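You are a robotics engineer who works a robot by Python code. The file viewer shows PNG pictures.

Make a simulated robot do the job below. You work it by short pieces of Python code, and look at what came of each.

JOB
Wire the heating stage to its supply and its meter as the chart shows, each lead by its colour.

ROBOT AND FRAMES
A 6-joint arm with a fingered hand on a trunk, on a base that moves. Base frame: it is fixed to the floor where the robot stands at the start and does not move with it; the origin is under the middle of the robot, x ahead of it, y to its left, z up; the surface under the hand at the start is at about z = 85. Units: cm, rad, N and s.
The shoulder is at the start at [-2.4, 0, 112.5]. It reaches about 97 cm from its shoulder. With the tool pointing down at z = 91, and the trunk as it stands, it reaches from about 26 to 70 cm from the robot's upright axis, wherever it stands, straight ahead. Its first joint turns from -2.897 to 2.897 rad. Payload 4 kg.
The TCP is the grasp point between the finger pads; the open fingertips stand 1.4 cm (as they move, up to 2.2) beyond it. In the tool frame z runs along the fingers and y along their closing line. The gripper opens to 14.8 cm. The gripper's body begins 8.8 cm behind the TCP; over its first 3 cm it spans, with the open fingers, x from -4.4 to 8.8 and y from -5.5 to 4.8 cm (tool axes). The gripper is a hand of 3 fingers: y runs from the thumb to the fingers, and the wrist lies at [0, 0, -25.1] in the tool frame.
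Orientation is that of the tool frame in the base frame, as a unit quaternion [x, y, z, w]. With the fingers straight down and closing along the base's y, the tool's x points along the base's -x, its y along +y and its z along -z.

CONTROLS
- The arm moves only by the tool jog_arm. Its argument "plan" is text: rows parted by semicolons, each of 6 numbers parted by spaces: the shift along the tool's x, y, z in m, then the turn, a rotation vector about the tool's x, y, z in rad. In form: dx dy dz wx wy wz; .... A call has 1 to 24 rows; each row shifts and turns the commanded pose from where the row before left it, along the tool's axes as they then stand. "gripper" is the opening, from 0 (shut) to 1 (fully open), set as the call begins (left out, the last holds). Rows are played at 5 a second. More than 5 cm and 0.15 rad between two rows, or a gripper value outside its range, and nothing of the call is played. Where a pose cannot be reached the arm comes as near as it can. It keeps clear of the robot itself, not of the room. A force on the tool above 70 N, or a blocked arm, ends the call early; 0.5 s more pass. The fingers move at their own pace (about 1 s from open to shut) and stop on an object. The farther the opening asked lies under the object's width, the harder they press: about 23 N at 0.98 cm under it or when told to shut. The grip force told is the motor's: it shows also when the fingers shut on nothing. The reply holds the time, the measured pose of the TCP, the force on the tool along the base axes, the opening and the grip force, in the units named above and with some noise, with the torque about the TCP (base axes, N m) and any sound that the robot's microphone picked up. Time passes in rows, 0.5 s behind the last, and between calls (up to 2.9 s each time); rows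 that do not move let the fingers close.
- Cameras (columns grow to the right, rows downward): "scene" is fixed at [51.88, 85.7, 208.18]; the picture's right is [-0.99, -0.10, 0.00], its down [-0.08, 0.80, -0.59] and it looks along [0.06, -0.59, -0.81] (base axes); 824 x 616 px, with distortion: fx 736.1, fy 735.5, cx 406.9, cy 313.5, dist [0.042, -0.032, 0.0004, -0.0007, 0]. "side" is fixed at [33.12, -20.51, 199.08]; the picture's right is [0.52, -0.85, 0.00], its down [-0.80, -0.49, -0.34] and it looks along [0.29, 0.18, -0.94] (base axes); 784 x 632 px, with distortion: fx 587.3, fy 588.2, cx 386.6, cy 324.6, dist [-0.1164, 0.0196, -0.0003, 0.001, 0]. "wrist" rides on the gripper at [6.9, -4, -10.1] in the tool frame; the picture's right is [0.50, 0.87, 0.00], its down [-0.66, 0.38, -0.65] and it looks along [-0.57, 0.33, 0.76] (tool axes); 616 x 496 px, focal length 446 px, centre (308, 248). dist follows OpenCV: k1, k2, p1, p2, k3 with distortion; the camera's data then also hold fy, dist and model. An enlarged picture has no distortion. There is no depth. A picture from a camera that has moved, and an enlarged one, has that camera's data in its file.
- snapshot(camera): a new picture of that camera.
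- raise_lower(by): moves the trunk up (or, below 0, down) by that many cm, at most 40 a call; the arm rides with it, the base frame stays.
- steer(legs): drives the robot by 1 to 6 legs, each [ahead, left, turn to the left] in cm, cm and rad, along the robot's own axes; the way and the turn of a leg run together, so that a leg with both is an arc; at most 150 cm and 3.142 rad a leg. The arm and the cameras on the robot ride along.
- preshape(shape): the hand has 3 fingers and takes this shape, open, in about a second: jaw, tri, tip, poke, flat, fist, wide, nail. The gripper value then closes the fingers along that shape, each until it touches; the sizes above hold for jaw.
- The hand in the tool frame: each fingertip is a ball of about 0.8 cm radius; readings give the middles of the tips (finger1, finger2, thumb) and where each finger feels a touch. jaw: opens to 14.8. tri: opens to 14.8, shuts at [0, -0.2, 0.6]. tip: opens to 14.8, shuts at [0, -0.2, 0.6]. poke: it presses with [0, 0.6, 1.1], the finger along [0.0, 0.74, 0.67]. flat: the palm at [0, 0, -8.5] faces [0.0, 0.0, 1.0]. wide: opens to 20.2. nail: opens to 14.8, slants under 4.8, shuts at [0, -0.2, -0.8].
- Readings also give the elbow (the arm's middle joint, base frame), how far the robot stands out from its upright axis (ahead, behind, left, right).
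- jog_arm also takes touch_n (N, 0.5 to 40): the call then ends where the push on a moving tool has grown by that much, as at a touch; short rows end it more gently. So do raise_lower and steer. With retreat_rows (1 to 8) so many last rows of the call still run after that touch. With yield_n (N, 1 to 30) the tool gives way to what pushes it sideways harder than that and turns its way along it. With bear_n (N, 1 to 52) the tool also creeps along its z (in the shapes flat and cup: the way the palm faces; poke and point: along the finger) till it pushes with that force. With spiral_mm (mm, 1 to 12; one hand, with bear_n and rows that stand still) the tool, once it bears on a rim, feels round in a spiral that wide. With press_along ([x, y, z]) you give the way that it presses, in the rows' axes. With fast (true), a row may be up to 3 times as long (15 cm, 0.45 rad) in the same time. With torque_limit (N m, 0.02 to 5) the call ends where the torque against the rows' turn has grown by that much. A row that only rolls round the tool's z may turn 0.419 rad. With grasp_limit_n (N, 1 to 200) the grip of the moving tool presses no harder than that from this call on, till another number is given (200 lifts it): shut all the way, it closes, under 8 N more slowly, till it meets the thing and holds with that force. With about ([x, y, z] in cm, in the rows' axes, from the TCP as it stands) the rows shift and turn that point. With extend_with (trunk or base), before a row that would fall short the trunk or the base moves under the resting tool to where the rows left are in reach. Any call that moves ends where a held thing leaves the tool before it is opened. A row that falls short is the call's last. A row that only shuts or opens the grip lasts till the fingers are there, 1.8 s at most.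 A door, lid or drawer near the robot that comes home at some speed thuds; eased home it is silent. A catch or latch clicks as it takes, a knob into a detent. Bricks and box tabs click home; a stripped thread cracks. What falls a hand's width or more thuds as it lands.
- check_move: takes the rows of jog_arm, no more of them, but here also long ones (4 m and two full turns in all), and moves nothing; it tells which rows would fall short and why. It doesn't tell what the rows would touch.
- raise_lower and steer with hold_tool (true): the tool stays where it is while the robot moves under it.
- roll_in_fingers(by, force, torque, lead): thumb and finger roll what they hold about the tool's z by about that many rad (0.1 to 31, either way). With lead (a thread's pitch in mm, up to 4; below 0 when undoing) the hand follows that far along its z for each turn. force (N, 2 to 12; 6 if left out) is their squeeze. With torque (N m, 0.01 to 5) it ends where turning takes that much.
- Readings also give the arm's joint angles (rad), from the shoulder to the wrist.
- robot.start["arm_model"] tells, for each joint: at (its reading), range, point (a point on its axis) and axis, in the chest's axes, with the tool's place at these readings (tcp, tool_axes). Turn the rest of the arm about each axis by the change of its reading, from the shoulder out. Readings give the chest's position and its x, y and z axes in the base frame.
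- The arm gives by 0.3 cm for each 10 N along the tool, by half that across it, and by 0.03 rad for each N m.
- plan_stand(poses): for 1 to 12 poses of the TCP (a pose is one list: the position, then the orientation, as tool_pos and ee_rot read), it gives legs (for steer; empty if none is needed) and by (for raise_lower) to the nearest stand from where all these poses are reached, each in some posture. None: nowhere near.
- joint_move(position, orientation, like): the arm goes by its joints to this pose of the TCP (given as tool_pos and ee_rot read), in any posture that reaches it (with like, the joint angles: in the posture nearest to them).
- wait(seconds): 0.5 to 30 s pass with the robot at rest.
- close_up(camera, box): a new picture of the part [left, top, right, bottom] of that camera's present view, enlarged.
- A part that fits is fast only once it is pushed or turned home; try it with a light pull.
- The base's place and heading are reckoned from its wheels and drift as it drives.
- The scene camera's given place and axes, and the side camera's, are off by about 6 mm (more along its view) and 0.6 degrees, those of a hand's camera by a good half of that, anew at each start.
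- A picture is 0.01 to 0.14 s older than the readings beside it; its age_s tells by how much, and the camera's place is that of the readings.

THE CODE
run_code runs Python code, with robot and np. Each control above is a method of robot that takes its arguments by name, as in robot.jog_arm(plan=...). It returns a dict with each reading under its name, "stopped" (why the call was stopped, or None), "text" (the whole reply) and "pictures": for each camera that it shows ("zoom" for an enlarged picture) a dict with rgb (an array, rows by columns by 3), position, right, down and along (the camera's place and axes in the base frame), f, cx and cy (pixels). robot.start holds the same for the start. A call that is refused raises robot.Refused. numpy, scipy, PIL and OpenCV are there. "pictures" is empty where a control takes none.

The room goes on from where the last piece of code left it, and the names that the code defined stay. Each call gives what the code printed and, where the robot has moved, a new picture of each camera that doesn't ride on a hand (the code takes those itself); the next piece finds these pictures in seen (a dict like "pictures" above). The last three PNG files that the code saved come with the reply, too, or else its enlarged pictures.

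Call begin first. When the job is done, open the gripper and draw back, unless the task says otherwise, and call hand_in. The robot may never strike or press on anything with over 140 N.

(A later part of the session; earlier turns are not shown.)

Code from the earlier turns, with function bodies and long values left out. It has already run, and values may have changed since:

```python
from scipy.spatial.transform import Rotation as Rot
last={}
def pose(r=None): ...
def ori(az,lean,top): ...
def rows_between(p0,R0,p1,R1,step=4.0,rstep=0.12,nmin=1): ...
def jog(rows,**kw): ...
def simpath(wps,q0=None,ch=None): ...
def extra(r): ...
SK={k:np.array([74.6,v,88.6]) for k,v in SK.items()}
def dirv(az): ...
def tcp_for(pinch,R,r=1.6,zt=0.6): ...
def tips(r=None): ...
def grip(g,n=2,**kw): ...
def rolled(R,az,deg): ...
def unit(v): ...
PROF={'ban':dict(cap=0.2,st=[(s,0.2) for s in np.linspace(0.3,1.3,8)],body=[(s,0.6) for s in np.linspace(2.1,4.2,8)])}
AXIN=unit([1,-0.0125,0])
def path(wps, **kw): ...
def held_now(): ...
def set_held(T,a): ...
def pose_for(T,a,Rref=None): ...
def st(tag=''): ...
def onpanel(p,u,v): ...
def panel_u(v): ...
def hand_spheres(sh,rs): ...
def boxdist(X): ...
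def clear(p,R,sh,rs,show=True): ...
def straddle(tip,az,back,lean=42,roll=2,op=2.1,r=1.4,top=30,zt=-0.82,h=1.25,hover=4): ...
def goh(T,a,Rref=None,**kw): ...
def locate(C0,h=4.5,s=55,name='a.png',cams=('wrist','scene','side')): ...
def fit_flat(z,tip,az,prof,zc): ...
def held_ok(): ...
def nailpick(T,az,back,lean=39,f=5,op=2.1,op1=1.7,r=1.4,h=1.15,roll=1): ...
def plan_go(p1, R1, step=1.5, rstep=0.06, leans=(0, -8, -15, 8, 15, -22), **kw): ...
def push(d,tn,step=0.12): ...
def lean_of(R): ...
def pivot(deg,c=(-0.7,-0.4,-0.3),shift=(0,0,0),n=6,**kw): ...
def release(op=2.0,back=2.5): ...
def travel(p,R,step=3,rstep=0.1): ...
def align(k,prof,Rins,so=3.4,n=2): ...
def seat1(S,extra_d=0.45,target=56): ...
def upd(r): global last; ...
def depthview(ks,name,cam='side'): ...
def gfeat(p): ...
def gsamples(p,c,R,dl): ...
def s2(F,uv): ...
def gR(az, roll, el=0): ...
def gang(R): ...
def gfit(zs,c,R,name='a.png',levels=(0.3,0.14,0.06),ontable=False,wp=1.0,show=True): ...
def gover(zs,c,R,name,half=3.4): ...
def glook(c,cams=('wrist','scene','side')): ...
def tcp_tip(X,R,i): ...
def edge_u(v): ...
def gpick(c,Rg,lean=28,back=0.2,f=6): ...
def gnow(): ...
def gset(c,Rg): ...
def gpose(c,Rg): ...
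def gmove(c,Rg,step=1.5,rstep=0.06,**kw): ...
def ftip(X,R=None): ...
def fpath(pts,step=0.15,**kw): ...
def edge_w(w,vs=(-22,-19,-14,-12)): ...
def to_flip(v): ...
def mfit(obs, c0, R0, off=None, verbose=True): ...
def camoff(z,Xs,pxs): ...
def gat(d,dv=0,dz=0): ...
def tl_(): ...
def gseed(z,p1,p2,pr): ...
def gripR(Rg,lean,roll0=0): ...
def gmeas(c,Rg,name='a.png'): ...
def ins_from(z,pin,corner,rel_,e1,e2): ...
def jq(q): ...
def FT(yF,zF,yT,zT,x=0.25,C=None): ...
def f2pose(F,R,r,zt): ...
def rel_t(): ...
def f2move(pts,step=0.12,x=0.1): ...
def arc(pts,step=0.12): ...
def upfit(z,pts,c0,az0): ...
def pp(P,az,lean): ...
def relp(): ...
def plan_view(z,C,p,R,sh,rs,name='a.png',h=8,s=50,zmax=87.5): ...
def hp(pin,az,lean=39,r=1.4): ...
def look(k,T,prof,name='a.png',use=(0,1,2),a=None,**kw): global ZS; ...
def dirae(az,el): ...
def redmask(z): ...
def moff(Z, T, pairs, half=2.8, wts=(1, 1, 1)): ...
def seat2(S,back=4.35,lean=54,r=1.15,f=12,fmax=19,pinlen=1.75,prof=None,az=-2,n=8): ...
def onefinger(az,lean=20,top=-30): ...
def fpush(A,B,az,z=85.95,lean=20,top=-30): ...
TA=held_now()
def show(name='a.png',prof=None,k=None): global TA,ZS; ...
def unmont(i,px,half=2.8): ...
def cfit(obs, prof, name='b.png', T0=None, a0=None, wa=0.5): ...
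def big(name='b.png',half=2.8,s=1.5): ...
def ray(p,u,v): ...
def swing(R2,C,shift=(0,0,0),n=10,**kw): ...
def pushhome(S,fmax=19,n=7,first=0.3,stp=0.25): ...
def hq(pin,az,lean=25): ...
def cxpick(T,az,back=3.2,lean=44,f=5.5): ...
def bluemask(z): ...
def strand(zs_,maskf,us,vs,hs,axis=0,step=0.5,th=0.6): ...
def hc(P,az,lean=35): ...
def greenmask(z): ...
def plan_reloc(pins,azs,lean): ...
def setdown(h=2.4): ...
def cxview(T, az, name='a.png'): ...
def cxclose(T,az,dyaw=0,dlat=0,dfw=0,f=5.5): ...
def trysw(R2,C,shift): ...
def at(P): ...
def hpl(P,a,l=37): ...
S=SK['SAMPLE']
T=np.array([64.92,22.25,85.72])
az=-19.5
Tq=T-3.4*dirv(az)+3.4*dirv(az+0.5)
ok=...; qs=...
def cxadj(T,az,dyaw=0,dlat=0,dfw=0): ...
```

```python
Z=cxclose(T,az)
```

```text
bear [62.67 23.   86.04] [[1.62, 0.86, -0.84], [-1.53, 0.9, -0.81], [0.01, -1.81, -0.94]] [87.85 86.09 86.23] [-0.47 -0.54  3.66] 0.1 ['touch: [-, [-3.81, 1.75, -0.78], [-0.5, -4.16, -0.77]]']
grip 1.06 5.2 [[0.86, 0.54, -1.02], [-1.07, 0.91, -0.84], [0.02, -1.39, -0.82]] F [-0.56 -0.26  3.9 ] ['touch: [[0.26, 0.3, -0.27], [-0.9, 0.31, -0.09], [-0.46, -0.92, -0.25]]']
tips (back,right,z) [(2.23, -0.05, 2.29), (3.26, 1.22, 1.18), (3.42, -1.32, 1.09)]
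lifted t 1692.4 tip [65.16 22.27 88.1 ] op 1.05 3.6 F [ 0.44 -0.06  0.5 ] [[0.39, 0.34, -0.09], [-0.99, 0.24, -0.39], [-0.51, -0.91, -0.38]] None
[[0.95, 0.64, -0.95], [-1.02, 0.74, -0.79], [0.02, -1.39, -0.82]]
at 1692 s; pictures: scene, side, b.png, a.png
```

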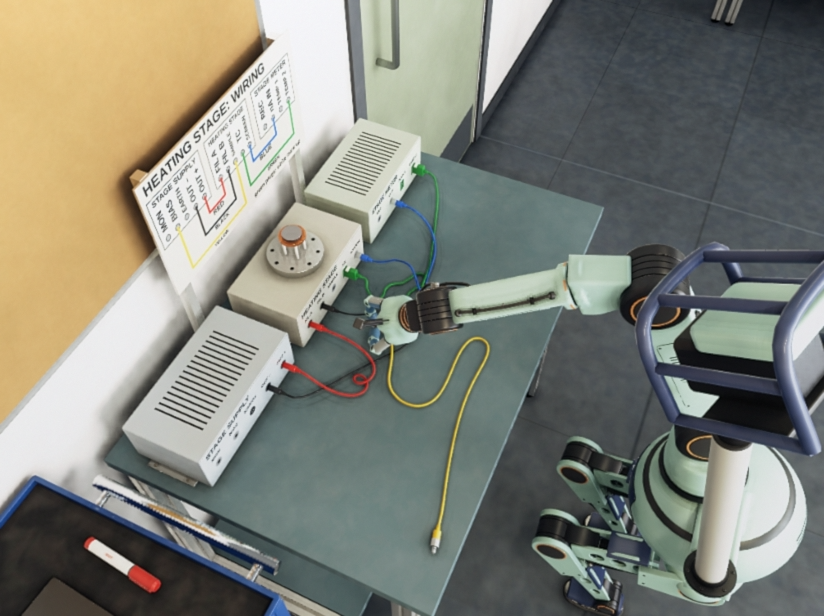

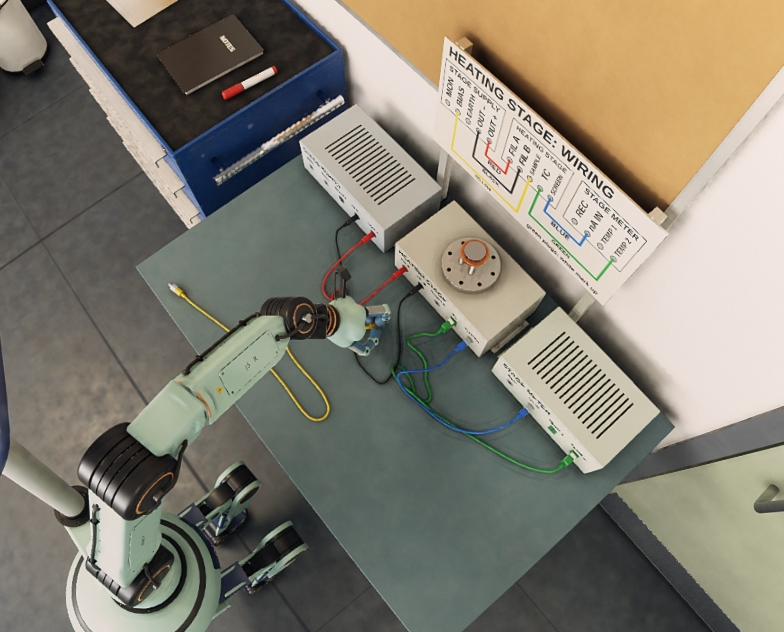

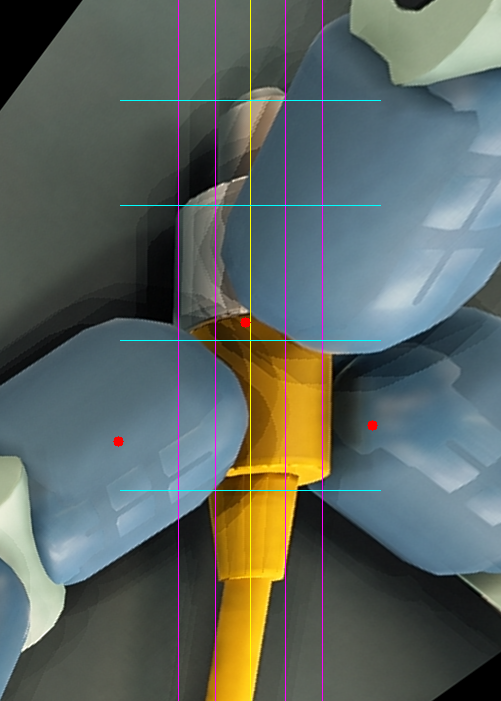

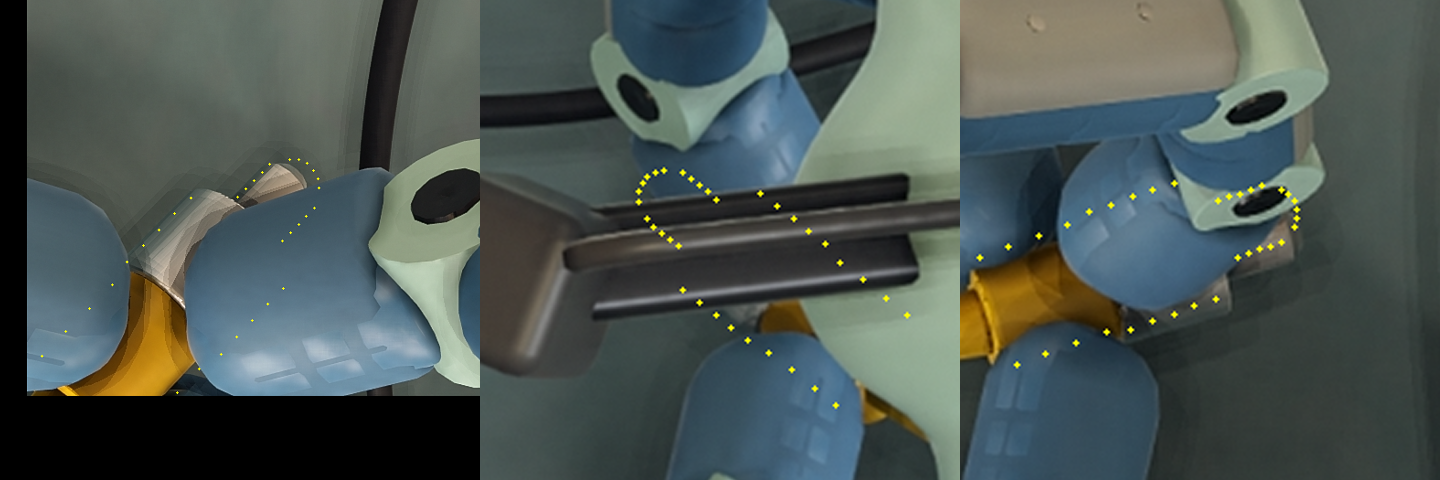

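```python
S=SK['SAMPLE']; T0,a0=held_now()
set_held(T0-0.05*a0+[0,0,-0.25],dirae(-20.5,-5))
Rref=rolled(ori(0,45,30),0,-18)
p3,R3=pose_for(S-2.2*AXIN,unit(AXIN+[0,0,0.04]),Rref)
p2=p3+[-0.5,0,2.4]; p1=p3+[-4.0,1.2,2.6]
print('lean',lean_of(R3)); clear(p3,R3,'nail',1.15); clear(p3+2.7*AXIN,R3,'nail',1.15)
ok,qs=simpath([(p1,R3),(p2,R3),(p3,R3)]); print(ok,qs[-1],np.abs(np.diff(qs,axis=0)).max()); assert ok
path([(p1,R3,1.2,0.1),(p2,R3,1.3,1),(p3,R3,0.8,1)]); st('standoff')
Z=show('a.png',PROF['cx'],'SAMPLE'); big('b.png')
```

```text
lean 48.87181787652579
clear box 2.44 f10 table 2.02 th0
clear box -0.26 f10 table 2.02 th0
True [-0.15  0.27  0.    1.54 -0.92  0.44  1.76] 0.044843984744666
standoff t 1695.4 tip [72.44 18.42 88.9 ] op 0.97 3.5 F [ 0.51  0.38 -0.5 ] [[0.3, 0.45, -0.24], [-0.99, 0.23, -0.24], [-0.5, -0.93, -0.41]] None
wrist shift [0. 0. 0.] 0.89
scene shift [-0.06 -0.04  0.  ] 0.9
side shift [-0.05 -0.01 -0.02] 0.86
at 1696 s; pictures: scene, side, a.png, b.png
```

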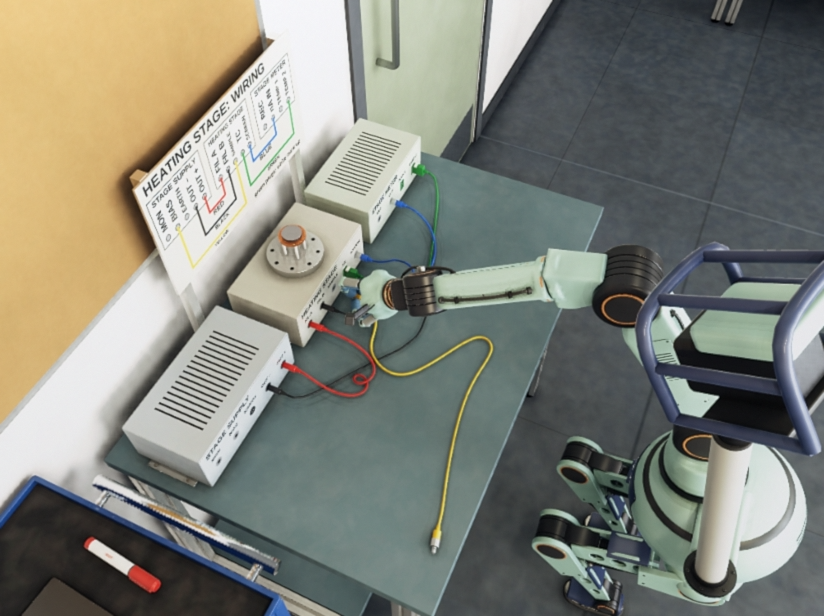

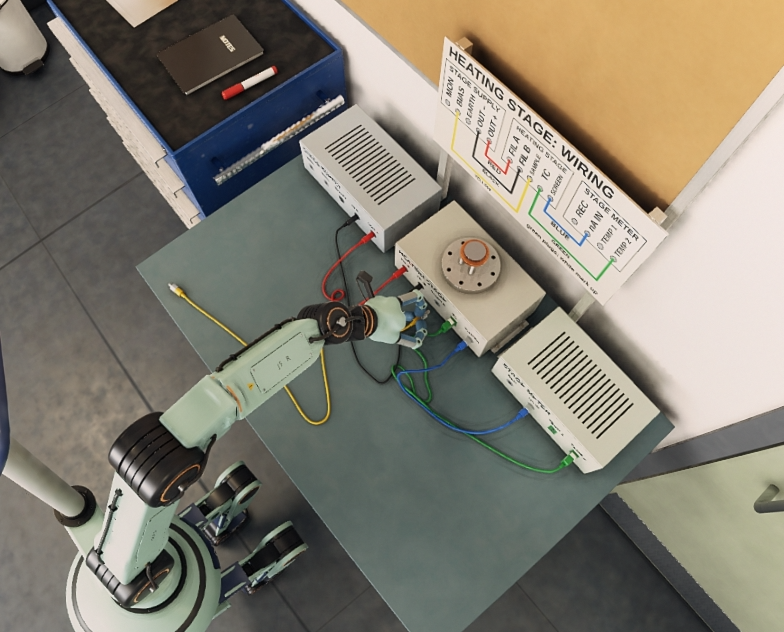

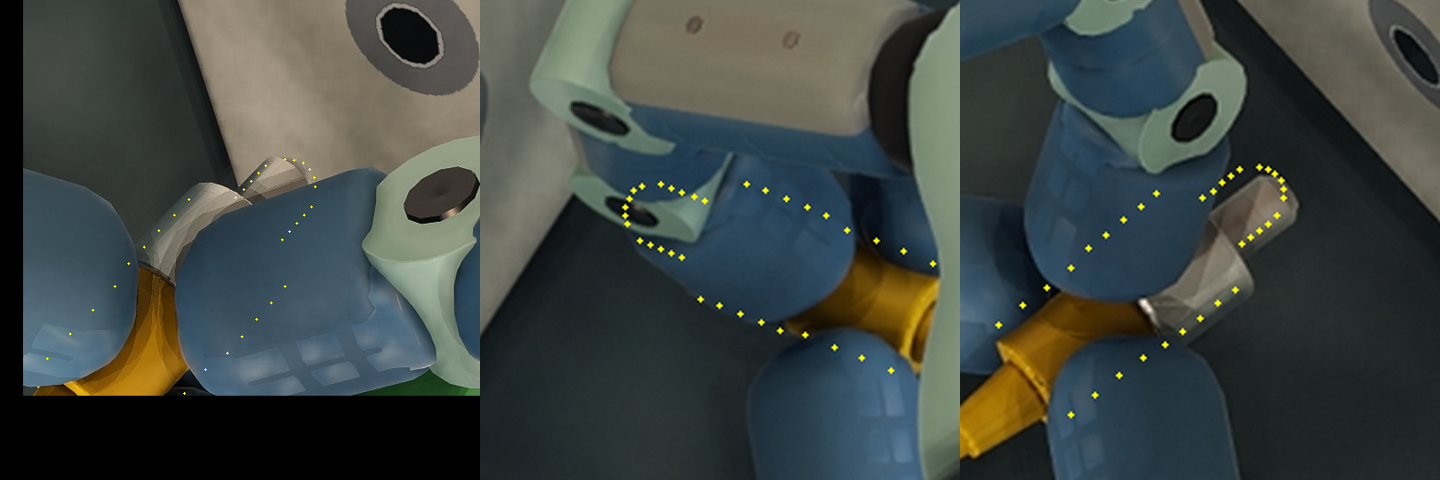

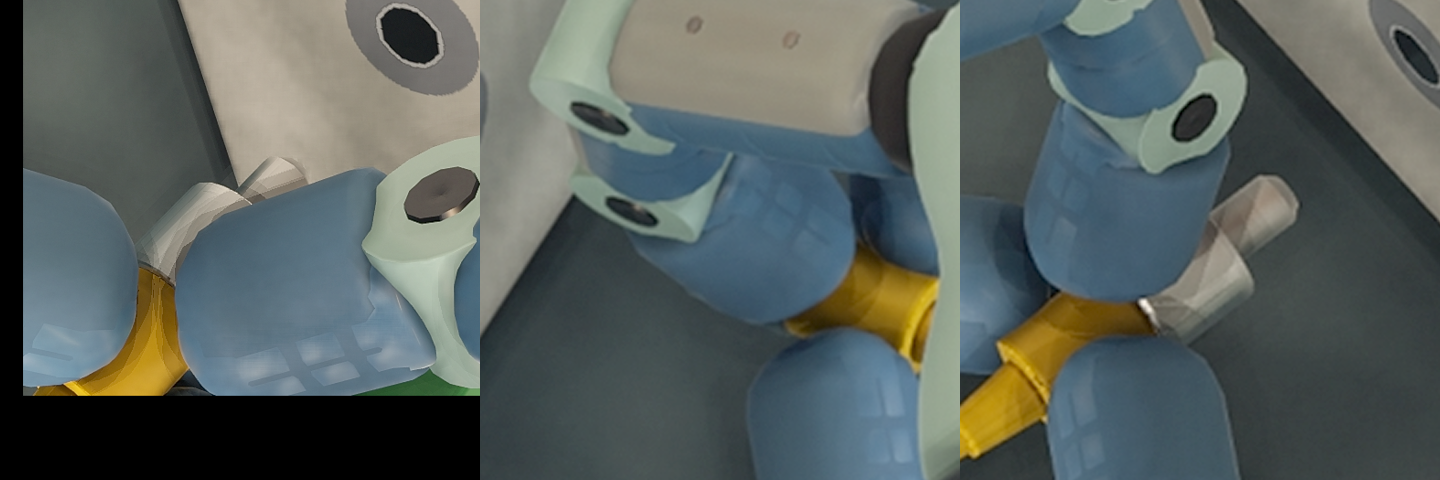

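```python
obs=[(0,(245,180),('sil',0.35)),(0,(263,161),('sil',0.35)),(0,(150,226),('sil',0.725)),(0,(180,196),('sil',0.725)),(0,(290,171),('pt',0.05)),(0,(178,381),('sil',0.685)),
(1,(890,263),('sil',0.685)),(1,(930,276),('sil',0.685)),(1,(760,326),('sil',0.725)),
(2,(1265,244),('sil',0.35)),(2,(1290,224),('sil',0.35)),(2,(1225,203),('sil',0.35)),(2,(1250,183),('sil',0.35)),(2,(1284,194),('pt',0.05)),(2,(1230,311),('sil',0.725)),(2,(1195,338),('sil',0.725)),(2,(1015,330),('sil',0.685)),(2,(1045,306),('sil',0.685)),(2,(1023,383),('pt',3.9))]
T,a=cfit(obs,PROF['cx'],'c.png'); print(TA)
set_held(T,a)
for el in [0,3,6]:
    aa=unit(AXIN+[0,0,np.tan(np.radians(el))]); p,R=pose_for(S+0.5*AXIN,aa)
    print(el,round(lean_of(R),1),end=' '); clear(p,R,'nail',1.15); print('   ',simpath([(p,R)])[1][-1])
```

```text
cfit tip [72.48 18.28 88.71] az -2.8 el 4.2 res [-0.02 -0.   -0.02 -0.01  0.04  0.02  0.02  0.03 -0.07 -0.02 -0.04 -0.02 -0.03 -0.02 -0.01 -0.    0.02  0.   -0.02 -0.01 -0.07 -0.05  0.07 -0.03
  0.01]
(array([72.44, 18.42, 88.9 ]), array([ 1.  , -0.02,  0.04]))
0 44.7 clear box -0.43 f10 table 2.56 th0
    [-0.12  0.35  0.    1.35 -0.61  0.53  1.4 ]
3 47.7 clear box -0.25 f10 table 2.31 th0
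    [-0.13  0.34  0.    1.41 -0.73  0.46  1.53]
6 50.6 clear box -0.07 f10 table 2.07 th0
    [-0.13  0.32  0.    1.46 -0.89  0.4   1.7 ]
at 1696 s; pictures: c.png
```

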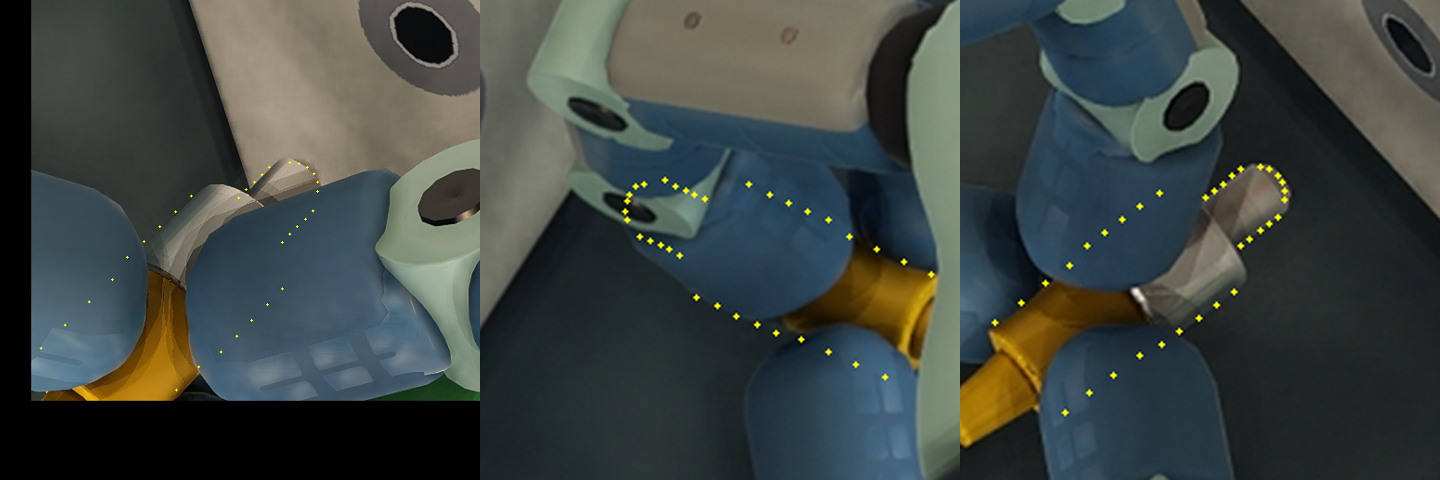

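```python
aa=unit(AXIN+[0,0,np.tan(np.radians(6))]); p,R=pose_for(S-0.45*AXIN,aa)
path([(p,R,0.7,0.05)]); st('near')
Z=show('a.png',PROF['cx'],'SAMPLE'); big('b.png')
```

```text
near t 1696.5 tip [74.16 18.61 88.78] op 0.93 3.0 F [-0.06  0.51 -0.4 ] [[0.24, 0.24, -0.19], [-1.02, 0.19, -0.54], [-0.37, -0.96, -0.56]] None
side shift [-0.04 -0.01 -0.02] 0.78
at 1696 s; pictures: scene, side, a.png, b.png
```

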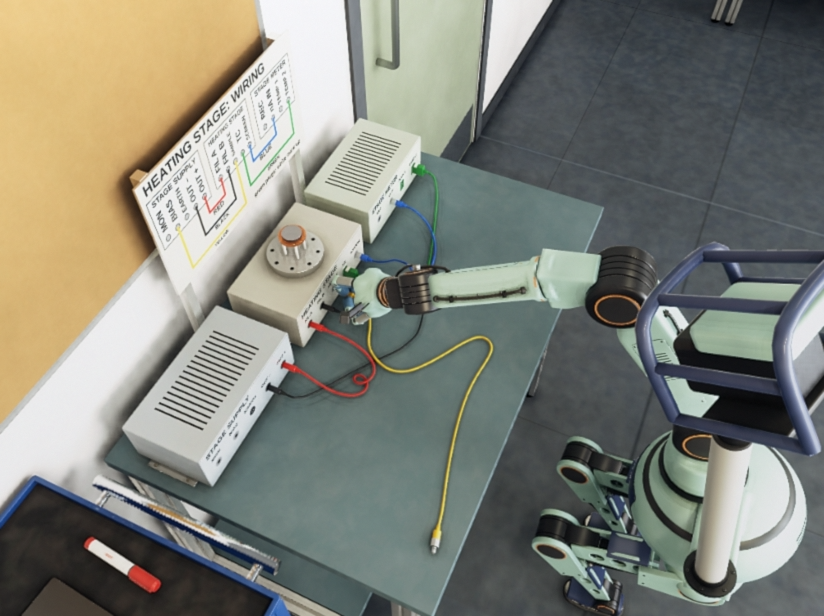

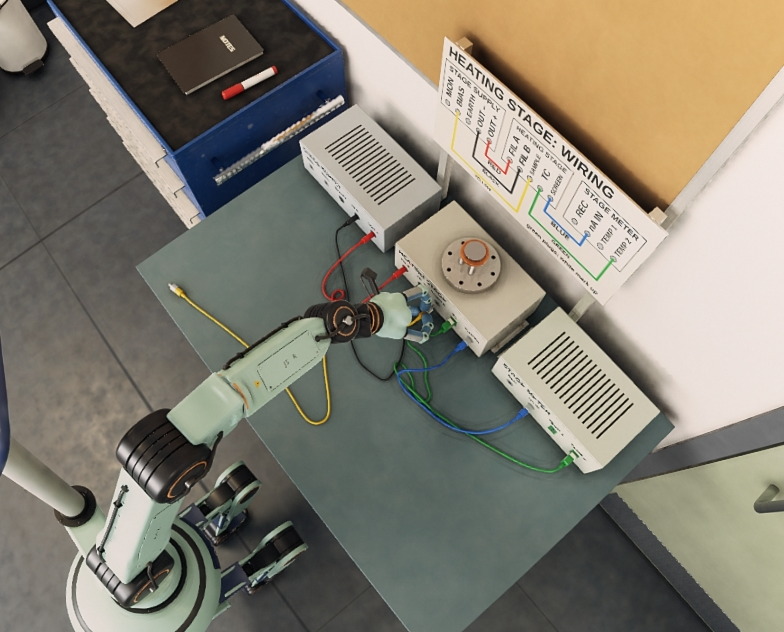

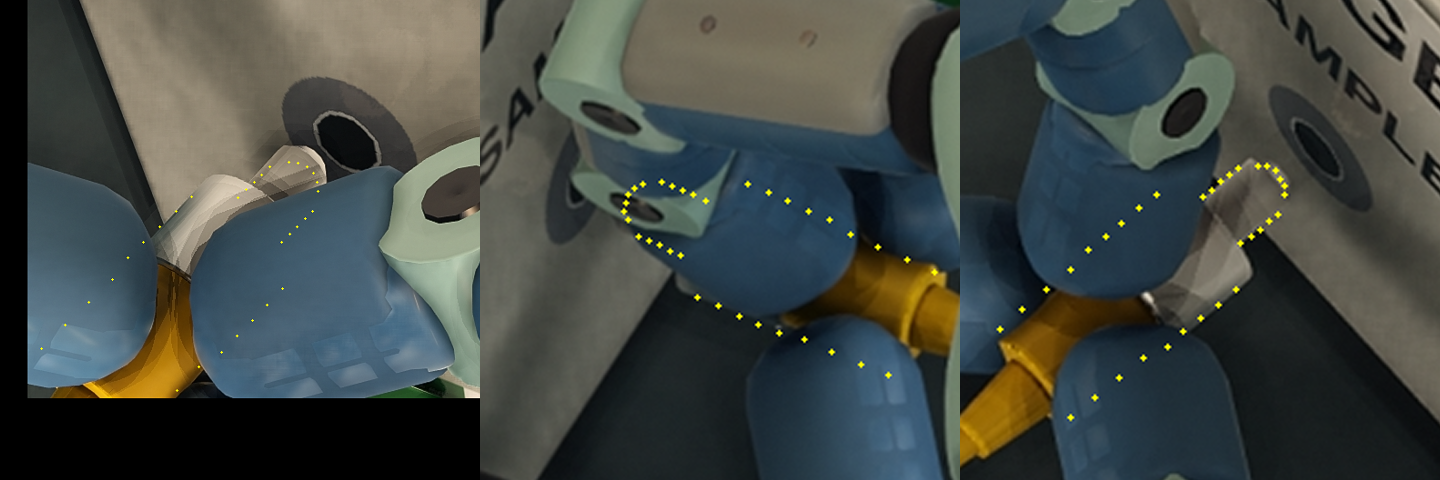

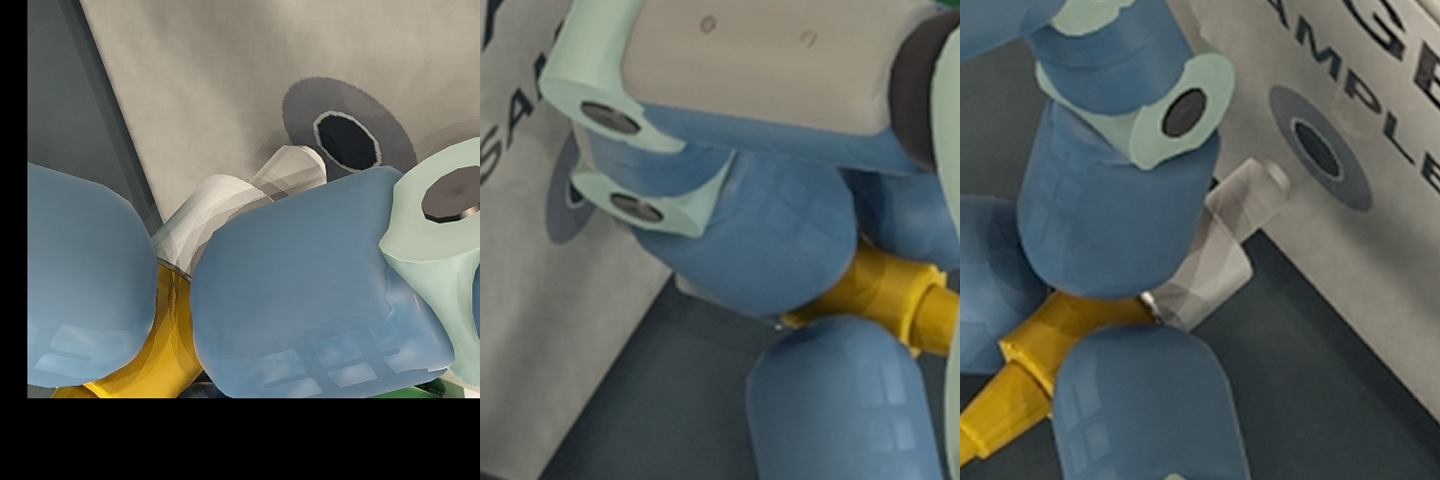

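```python
e=moff(Z,held_now()[0],[((308,163),(347,141)),None,((1272,178),(1318,150))])
lat=e-AXIN*(e@AXIN); print(lat, e@AXIN)
assert np.linalg.norm(lat)<0.4
p,R=pose(); d0=-(e@AXIN)
p_in=p-lat+(d0+0.55)*AXIN
r=path([(p-lat+0.25*AXIN,R,0.25,1),(p_in,R,0.16,1)],touch_n=3); st('in'); print(pose()[0]-p, extra(r))
Z=show('a.png',PROF['cx']); big('b.png')
```

```text
offset [-0.58  0.12 -0.14] res px [-1.  1.  0. -1.]
[ 0.    0.12 -0.14] -0.5853475896016866
in t 1698.6 tip [75.12 18.42 88.98] op 0.77 4.5 F [-0.6  -0.73 -0.7 ] [[-0.03, 0.16, -0.28], [-0.92, 0.27, -0.31], [-0.3, -0.8, -0.29]] stopped in row 8: the force on the tool changed by as much as was asked; the commanded pose now lies on the row's line, as far along as the tool got
[ 0.96 -0.2   0.2 ] ['touch: [[-0.03, 0.16, -0.28], [-0.92, 0.27, -0.31], [-0.3, -0.8, -0.29]]', "stopped in row 8: the force on the tool changed by as much as was asked; the commanded pose now lies on the row's line, as far along as the tool got"]
at 1699 s; pictures: scene, side, a.png, b.png
```

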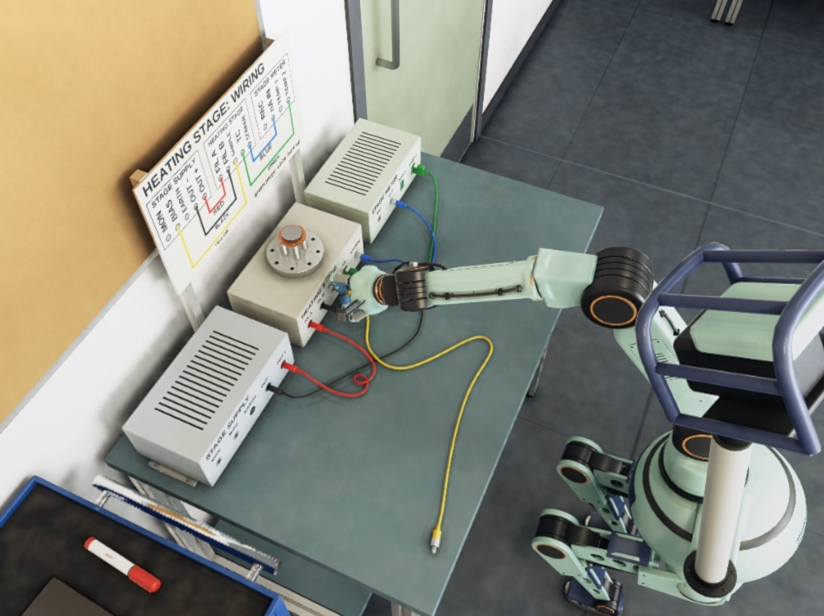

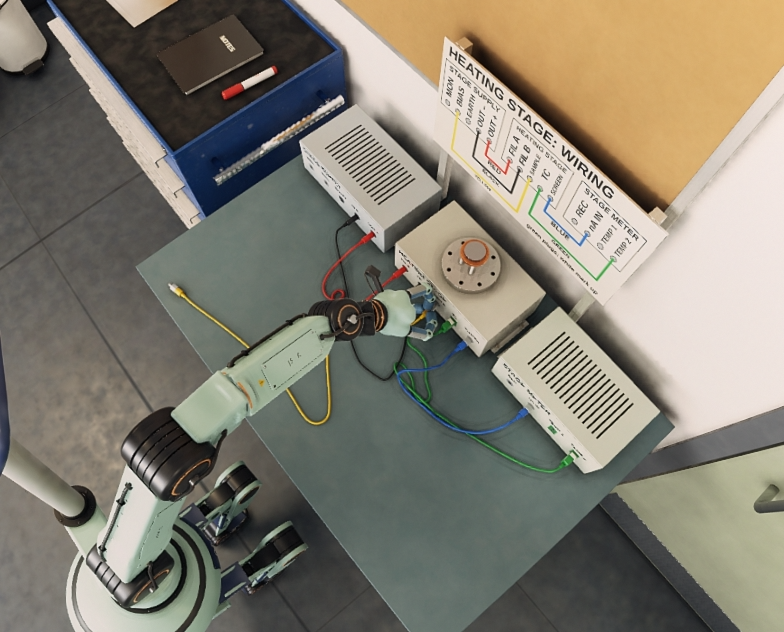

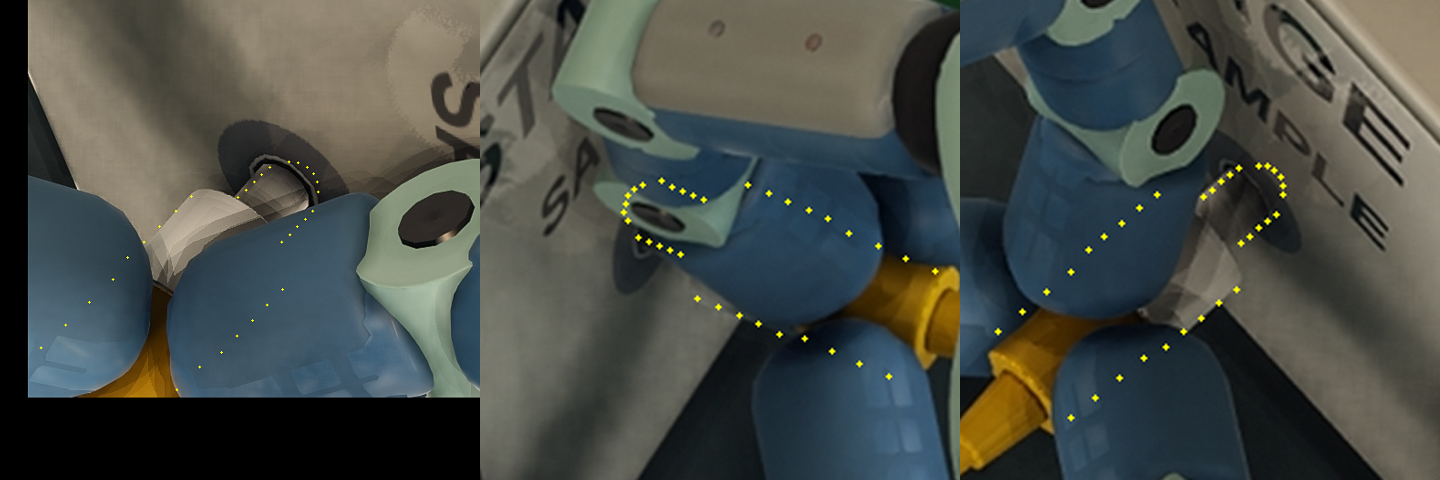

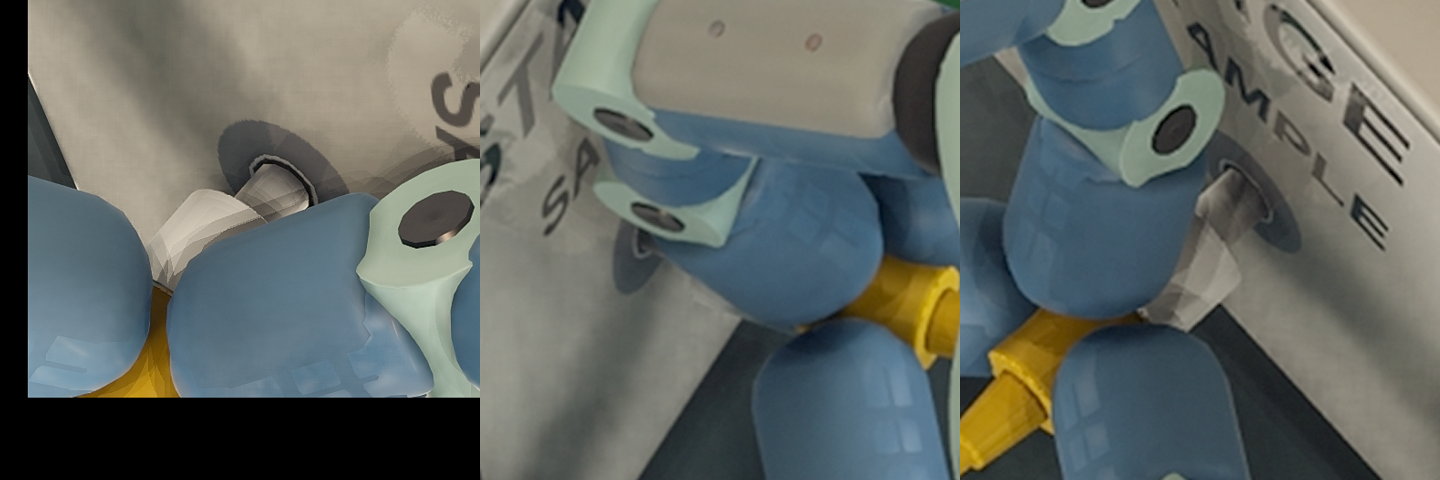

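```python
p,R=pose(); tt=np.array(last['touch']); C=p+R@tt[1:].mean(0); print('C',C-S, 'tips',tips()-S,lean_of(R))
R2=Rot.from_rotvec([0,0,np.radians(-2)]).as_matrix()@Rot.from_rotvec([0,-np.radians(59.5-lean_of(R)),0]).as_matrix()@R
dz=float(np.clip(-0.17-(C-S)[2],-0.15,0.2))
r=swing(R2,C,shift=0.3*AXIN+[0,0,dz],n=7,touch_n=9); st('swung'); print(extra(r))
p,R=pose(); r=path([(p+0.45*AXIN,R,0.12,1),(p+0.45*AXIN,R,1,1)],touch_n=8); st('pushed'); print(pose()[0]-p,tips()-S,last['joint angles'])
Z=show('a.png',PROF['cx']); big('b.png'); depthview(['SAMPLE','SCREEN'],'c.png')
```

```text
C [-2.62 -0.03  0.  ] tips [[-2.32  0.47  1.49]
 [-2.82 -1.02  0.76]
 [-2.99  1.16 -0.11]] 50.50293662802254
swing True [-0.15  0.31  0.    1.58 -1.57  0.36  2.42] 0.11086934324850617
swung t 1700.5 tip [75.15 18.36 89.34] op 0.62 5.3 F [-2.59 -0.13  0.5 ] [[-0.08, 0.08, -0.3], [-0.88, 0.3, -0.19], [-0.54, -0.73, -0.12]] None
['touch: [[-0.08, 0.08, -0.3], [-0.88, 0.3, -0.19], [-0.54, -0.73, -0.12]]']
pushed t 1701.7 tip [75.47 18.31 89.36] op 0.62 5.8 F [-8.13  0.34 -0.5 ] [[-0.2, 0.11, -0.4], [-0.84, 0.31, -0.12], [-0.43, -0.79, -0.06]] None
[ 0.32 -0.04  0.02] [[-2.29  0.48  1.2 ]
 [-2.59 -1.01  0.68]
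 [-2.52  1.16 -0.27]] [-0.147, 0.316, 0.0, 1.571, -1.552, 0.361, 2.403]
at 1702 s; pictures: scene, side, a.png, b.png, c.png
```

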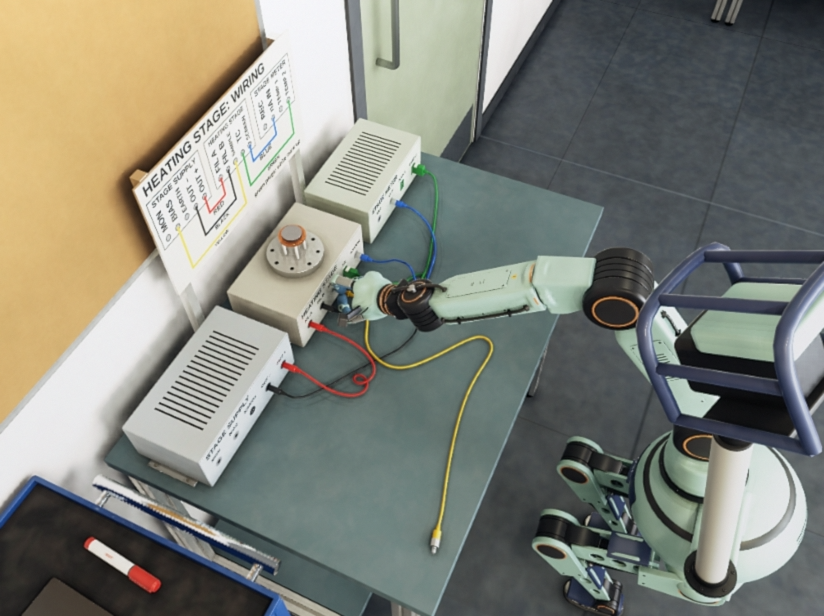

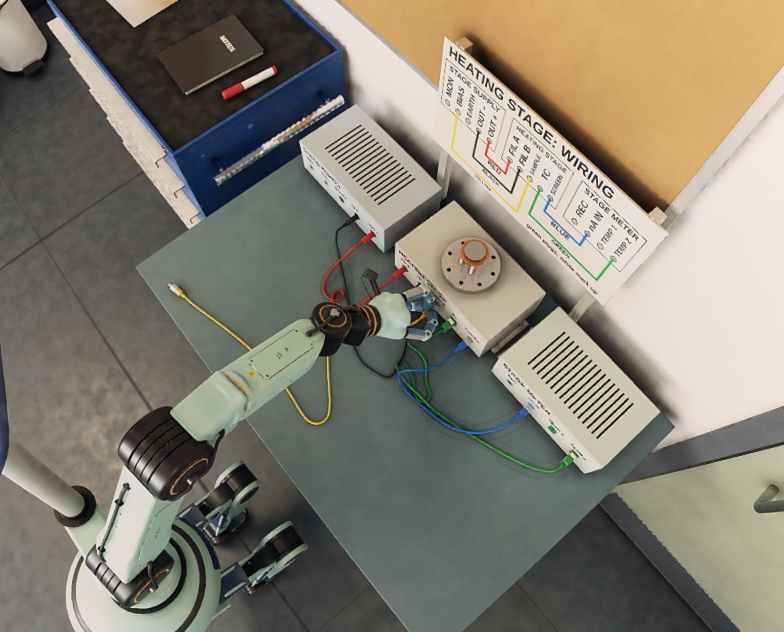

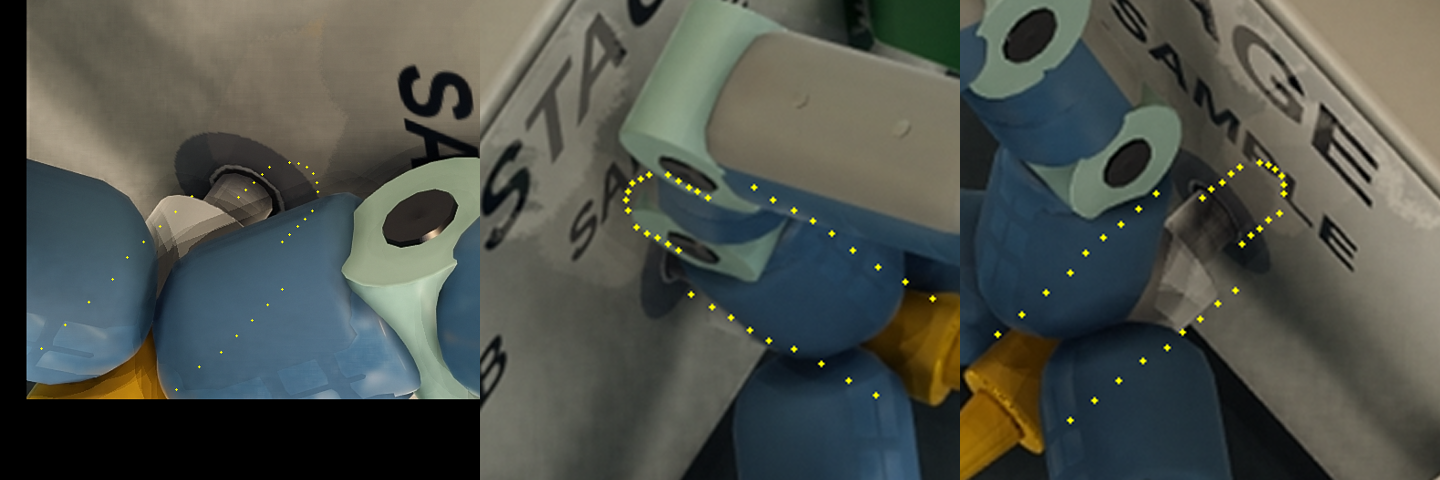

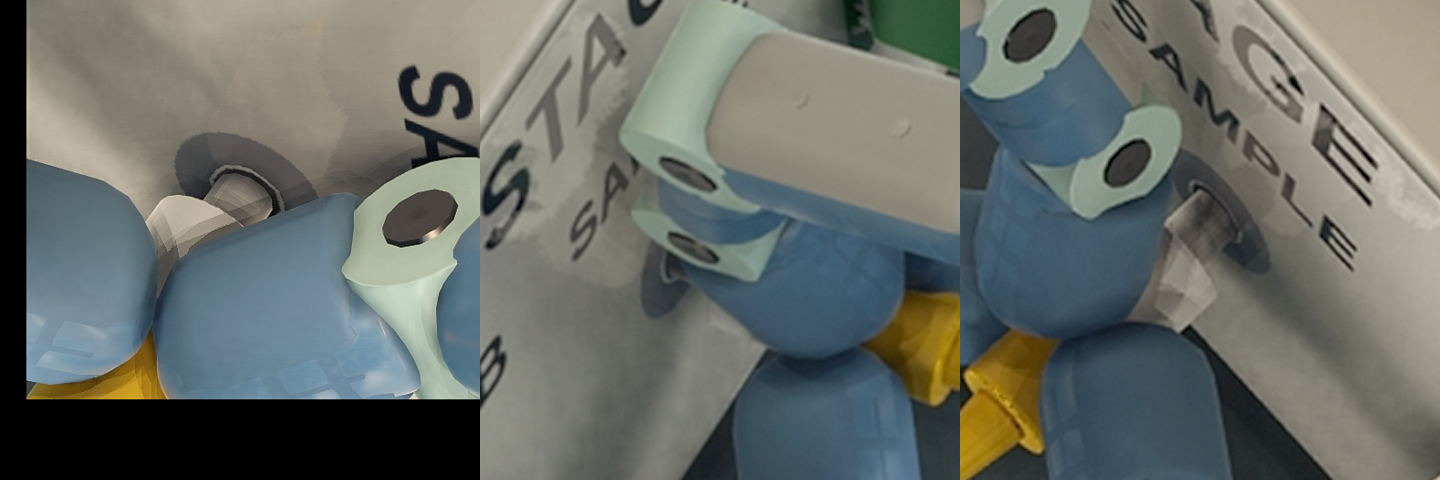

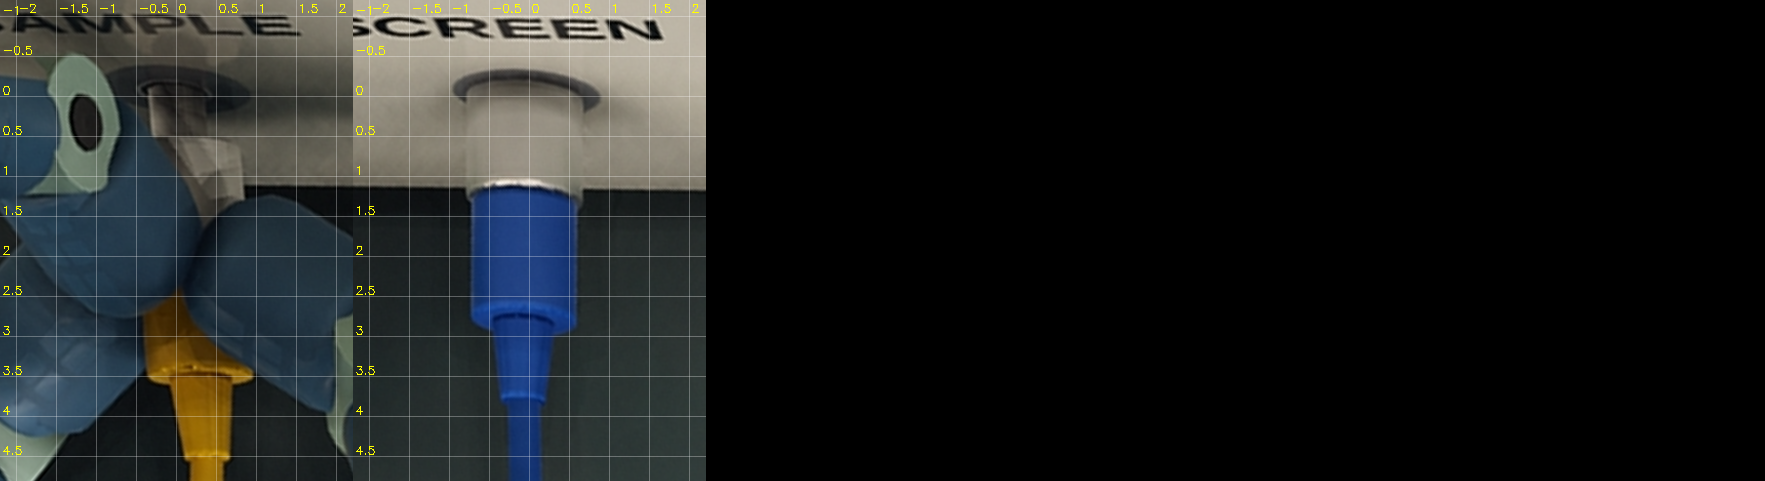

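```python
p,R=pose(); r=path([(p+[0,0.05,0.42],R,0.15,1),(p+[0,0.05,0.42],R,1,1)],touch_n=8); st('raised'); print(tips()-S)
pushhome(S,fmax=17,n=2,first=0.25,stp=0.2); print(last['touch'])
Z=show('a.png',PROF['cx']); big('b.png'); depthview(['SAMPLE','SCREEN'],'c.png')
```

```text
raised t 1702.6 tip [75.46 18.21 89.68] op 0.66 5.2 F [-6.1   0.91 -2.7 ] [[-0.21, 0.12, -0.39], [-0.77, 0.39, -0.19], [-0.45, -0.91, -0.11]] None
[[-2.3   0.37  1.52]
 [-2.59 -1.12  1.01]
 [-2.53  1.05  0.05]]
[ 0.21  0.15 -0.07] [-7.84  0.95 -2.52] 0.64 []
[0.14 0.28 0.22] [-11.09   0.76  -1.85] 0.68 []
[[-2.16  0.65  1.74]
 [-2.45 -0.84  1.22]
 [-2.39  1.33  0.28]]
[[-0.21, 0.08, -0.51], [-0.71, 0.4, -0.16], [-0.33, -0.87, -0.1]]
at 1705 s; pictures: scene, side, a.png, b.png, c.png
```

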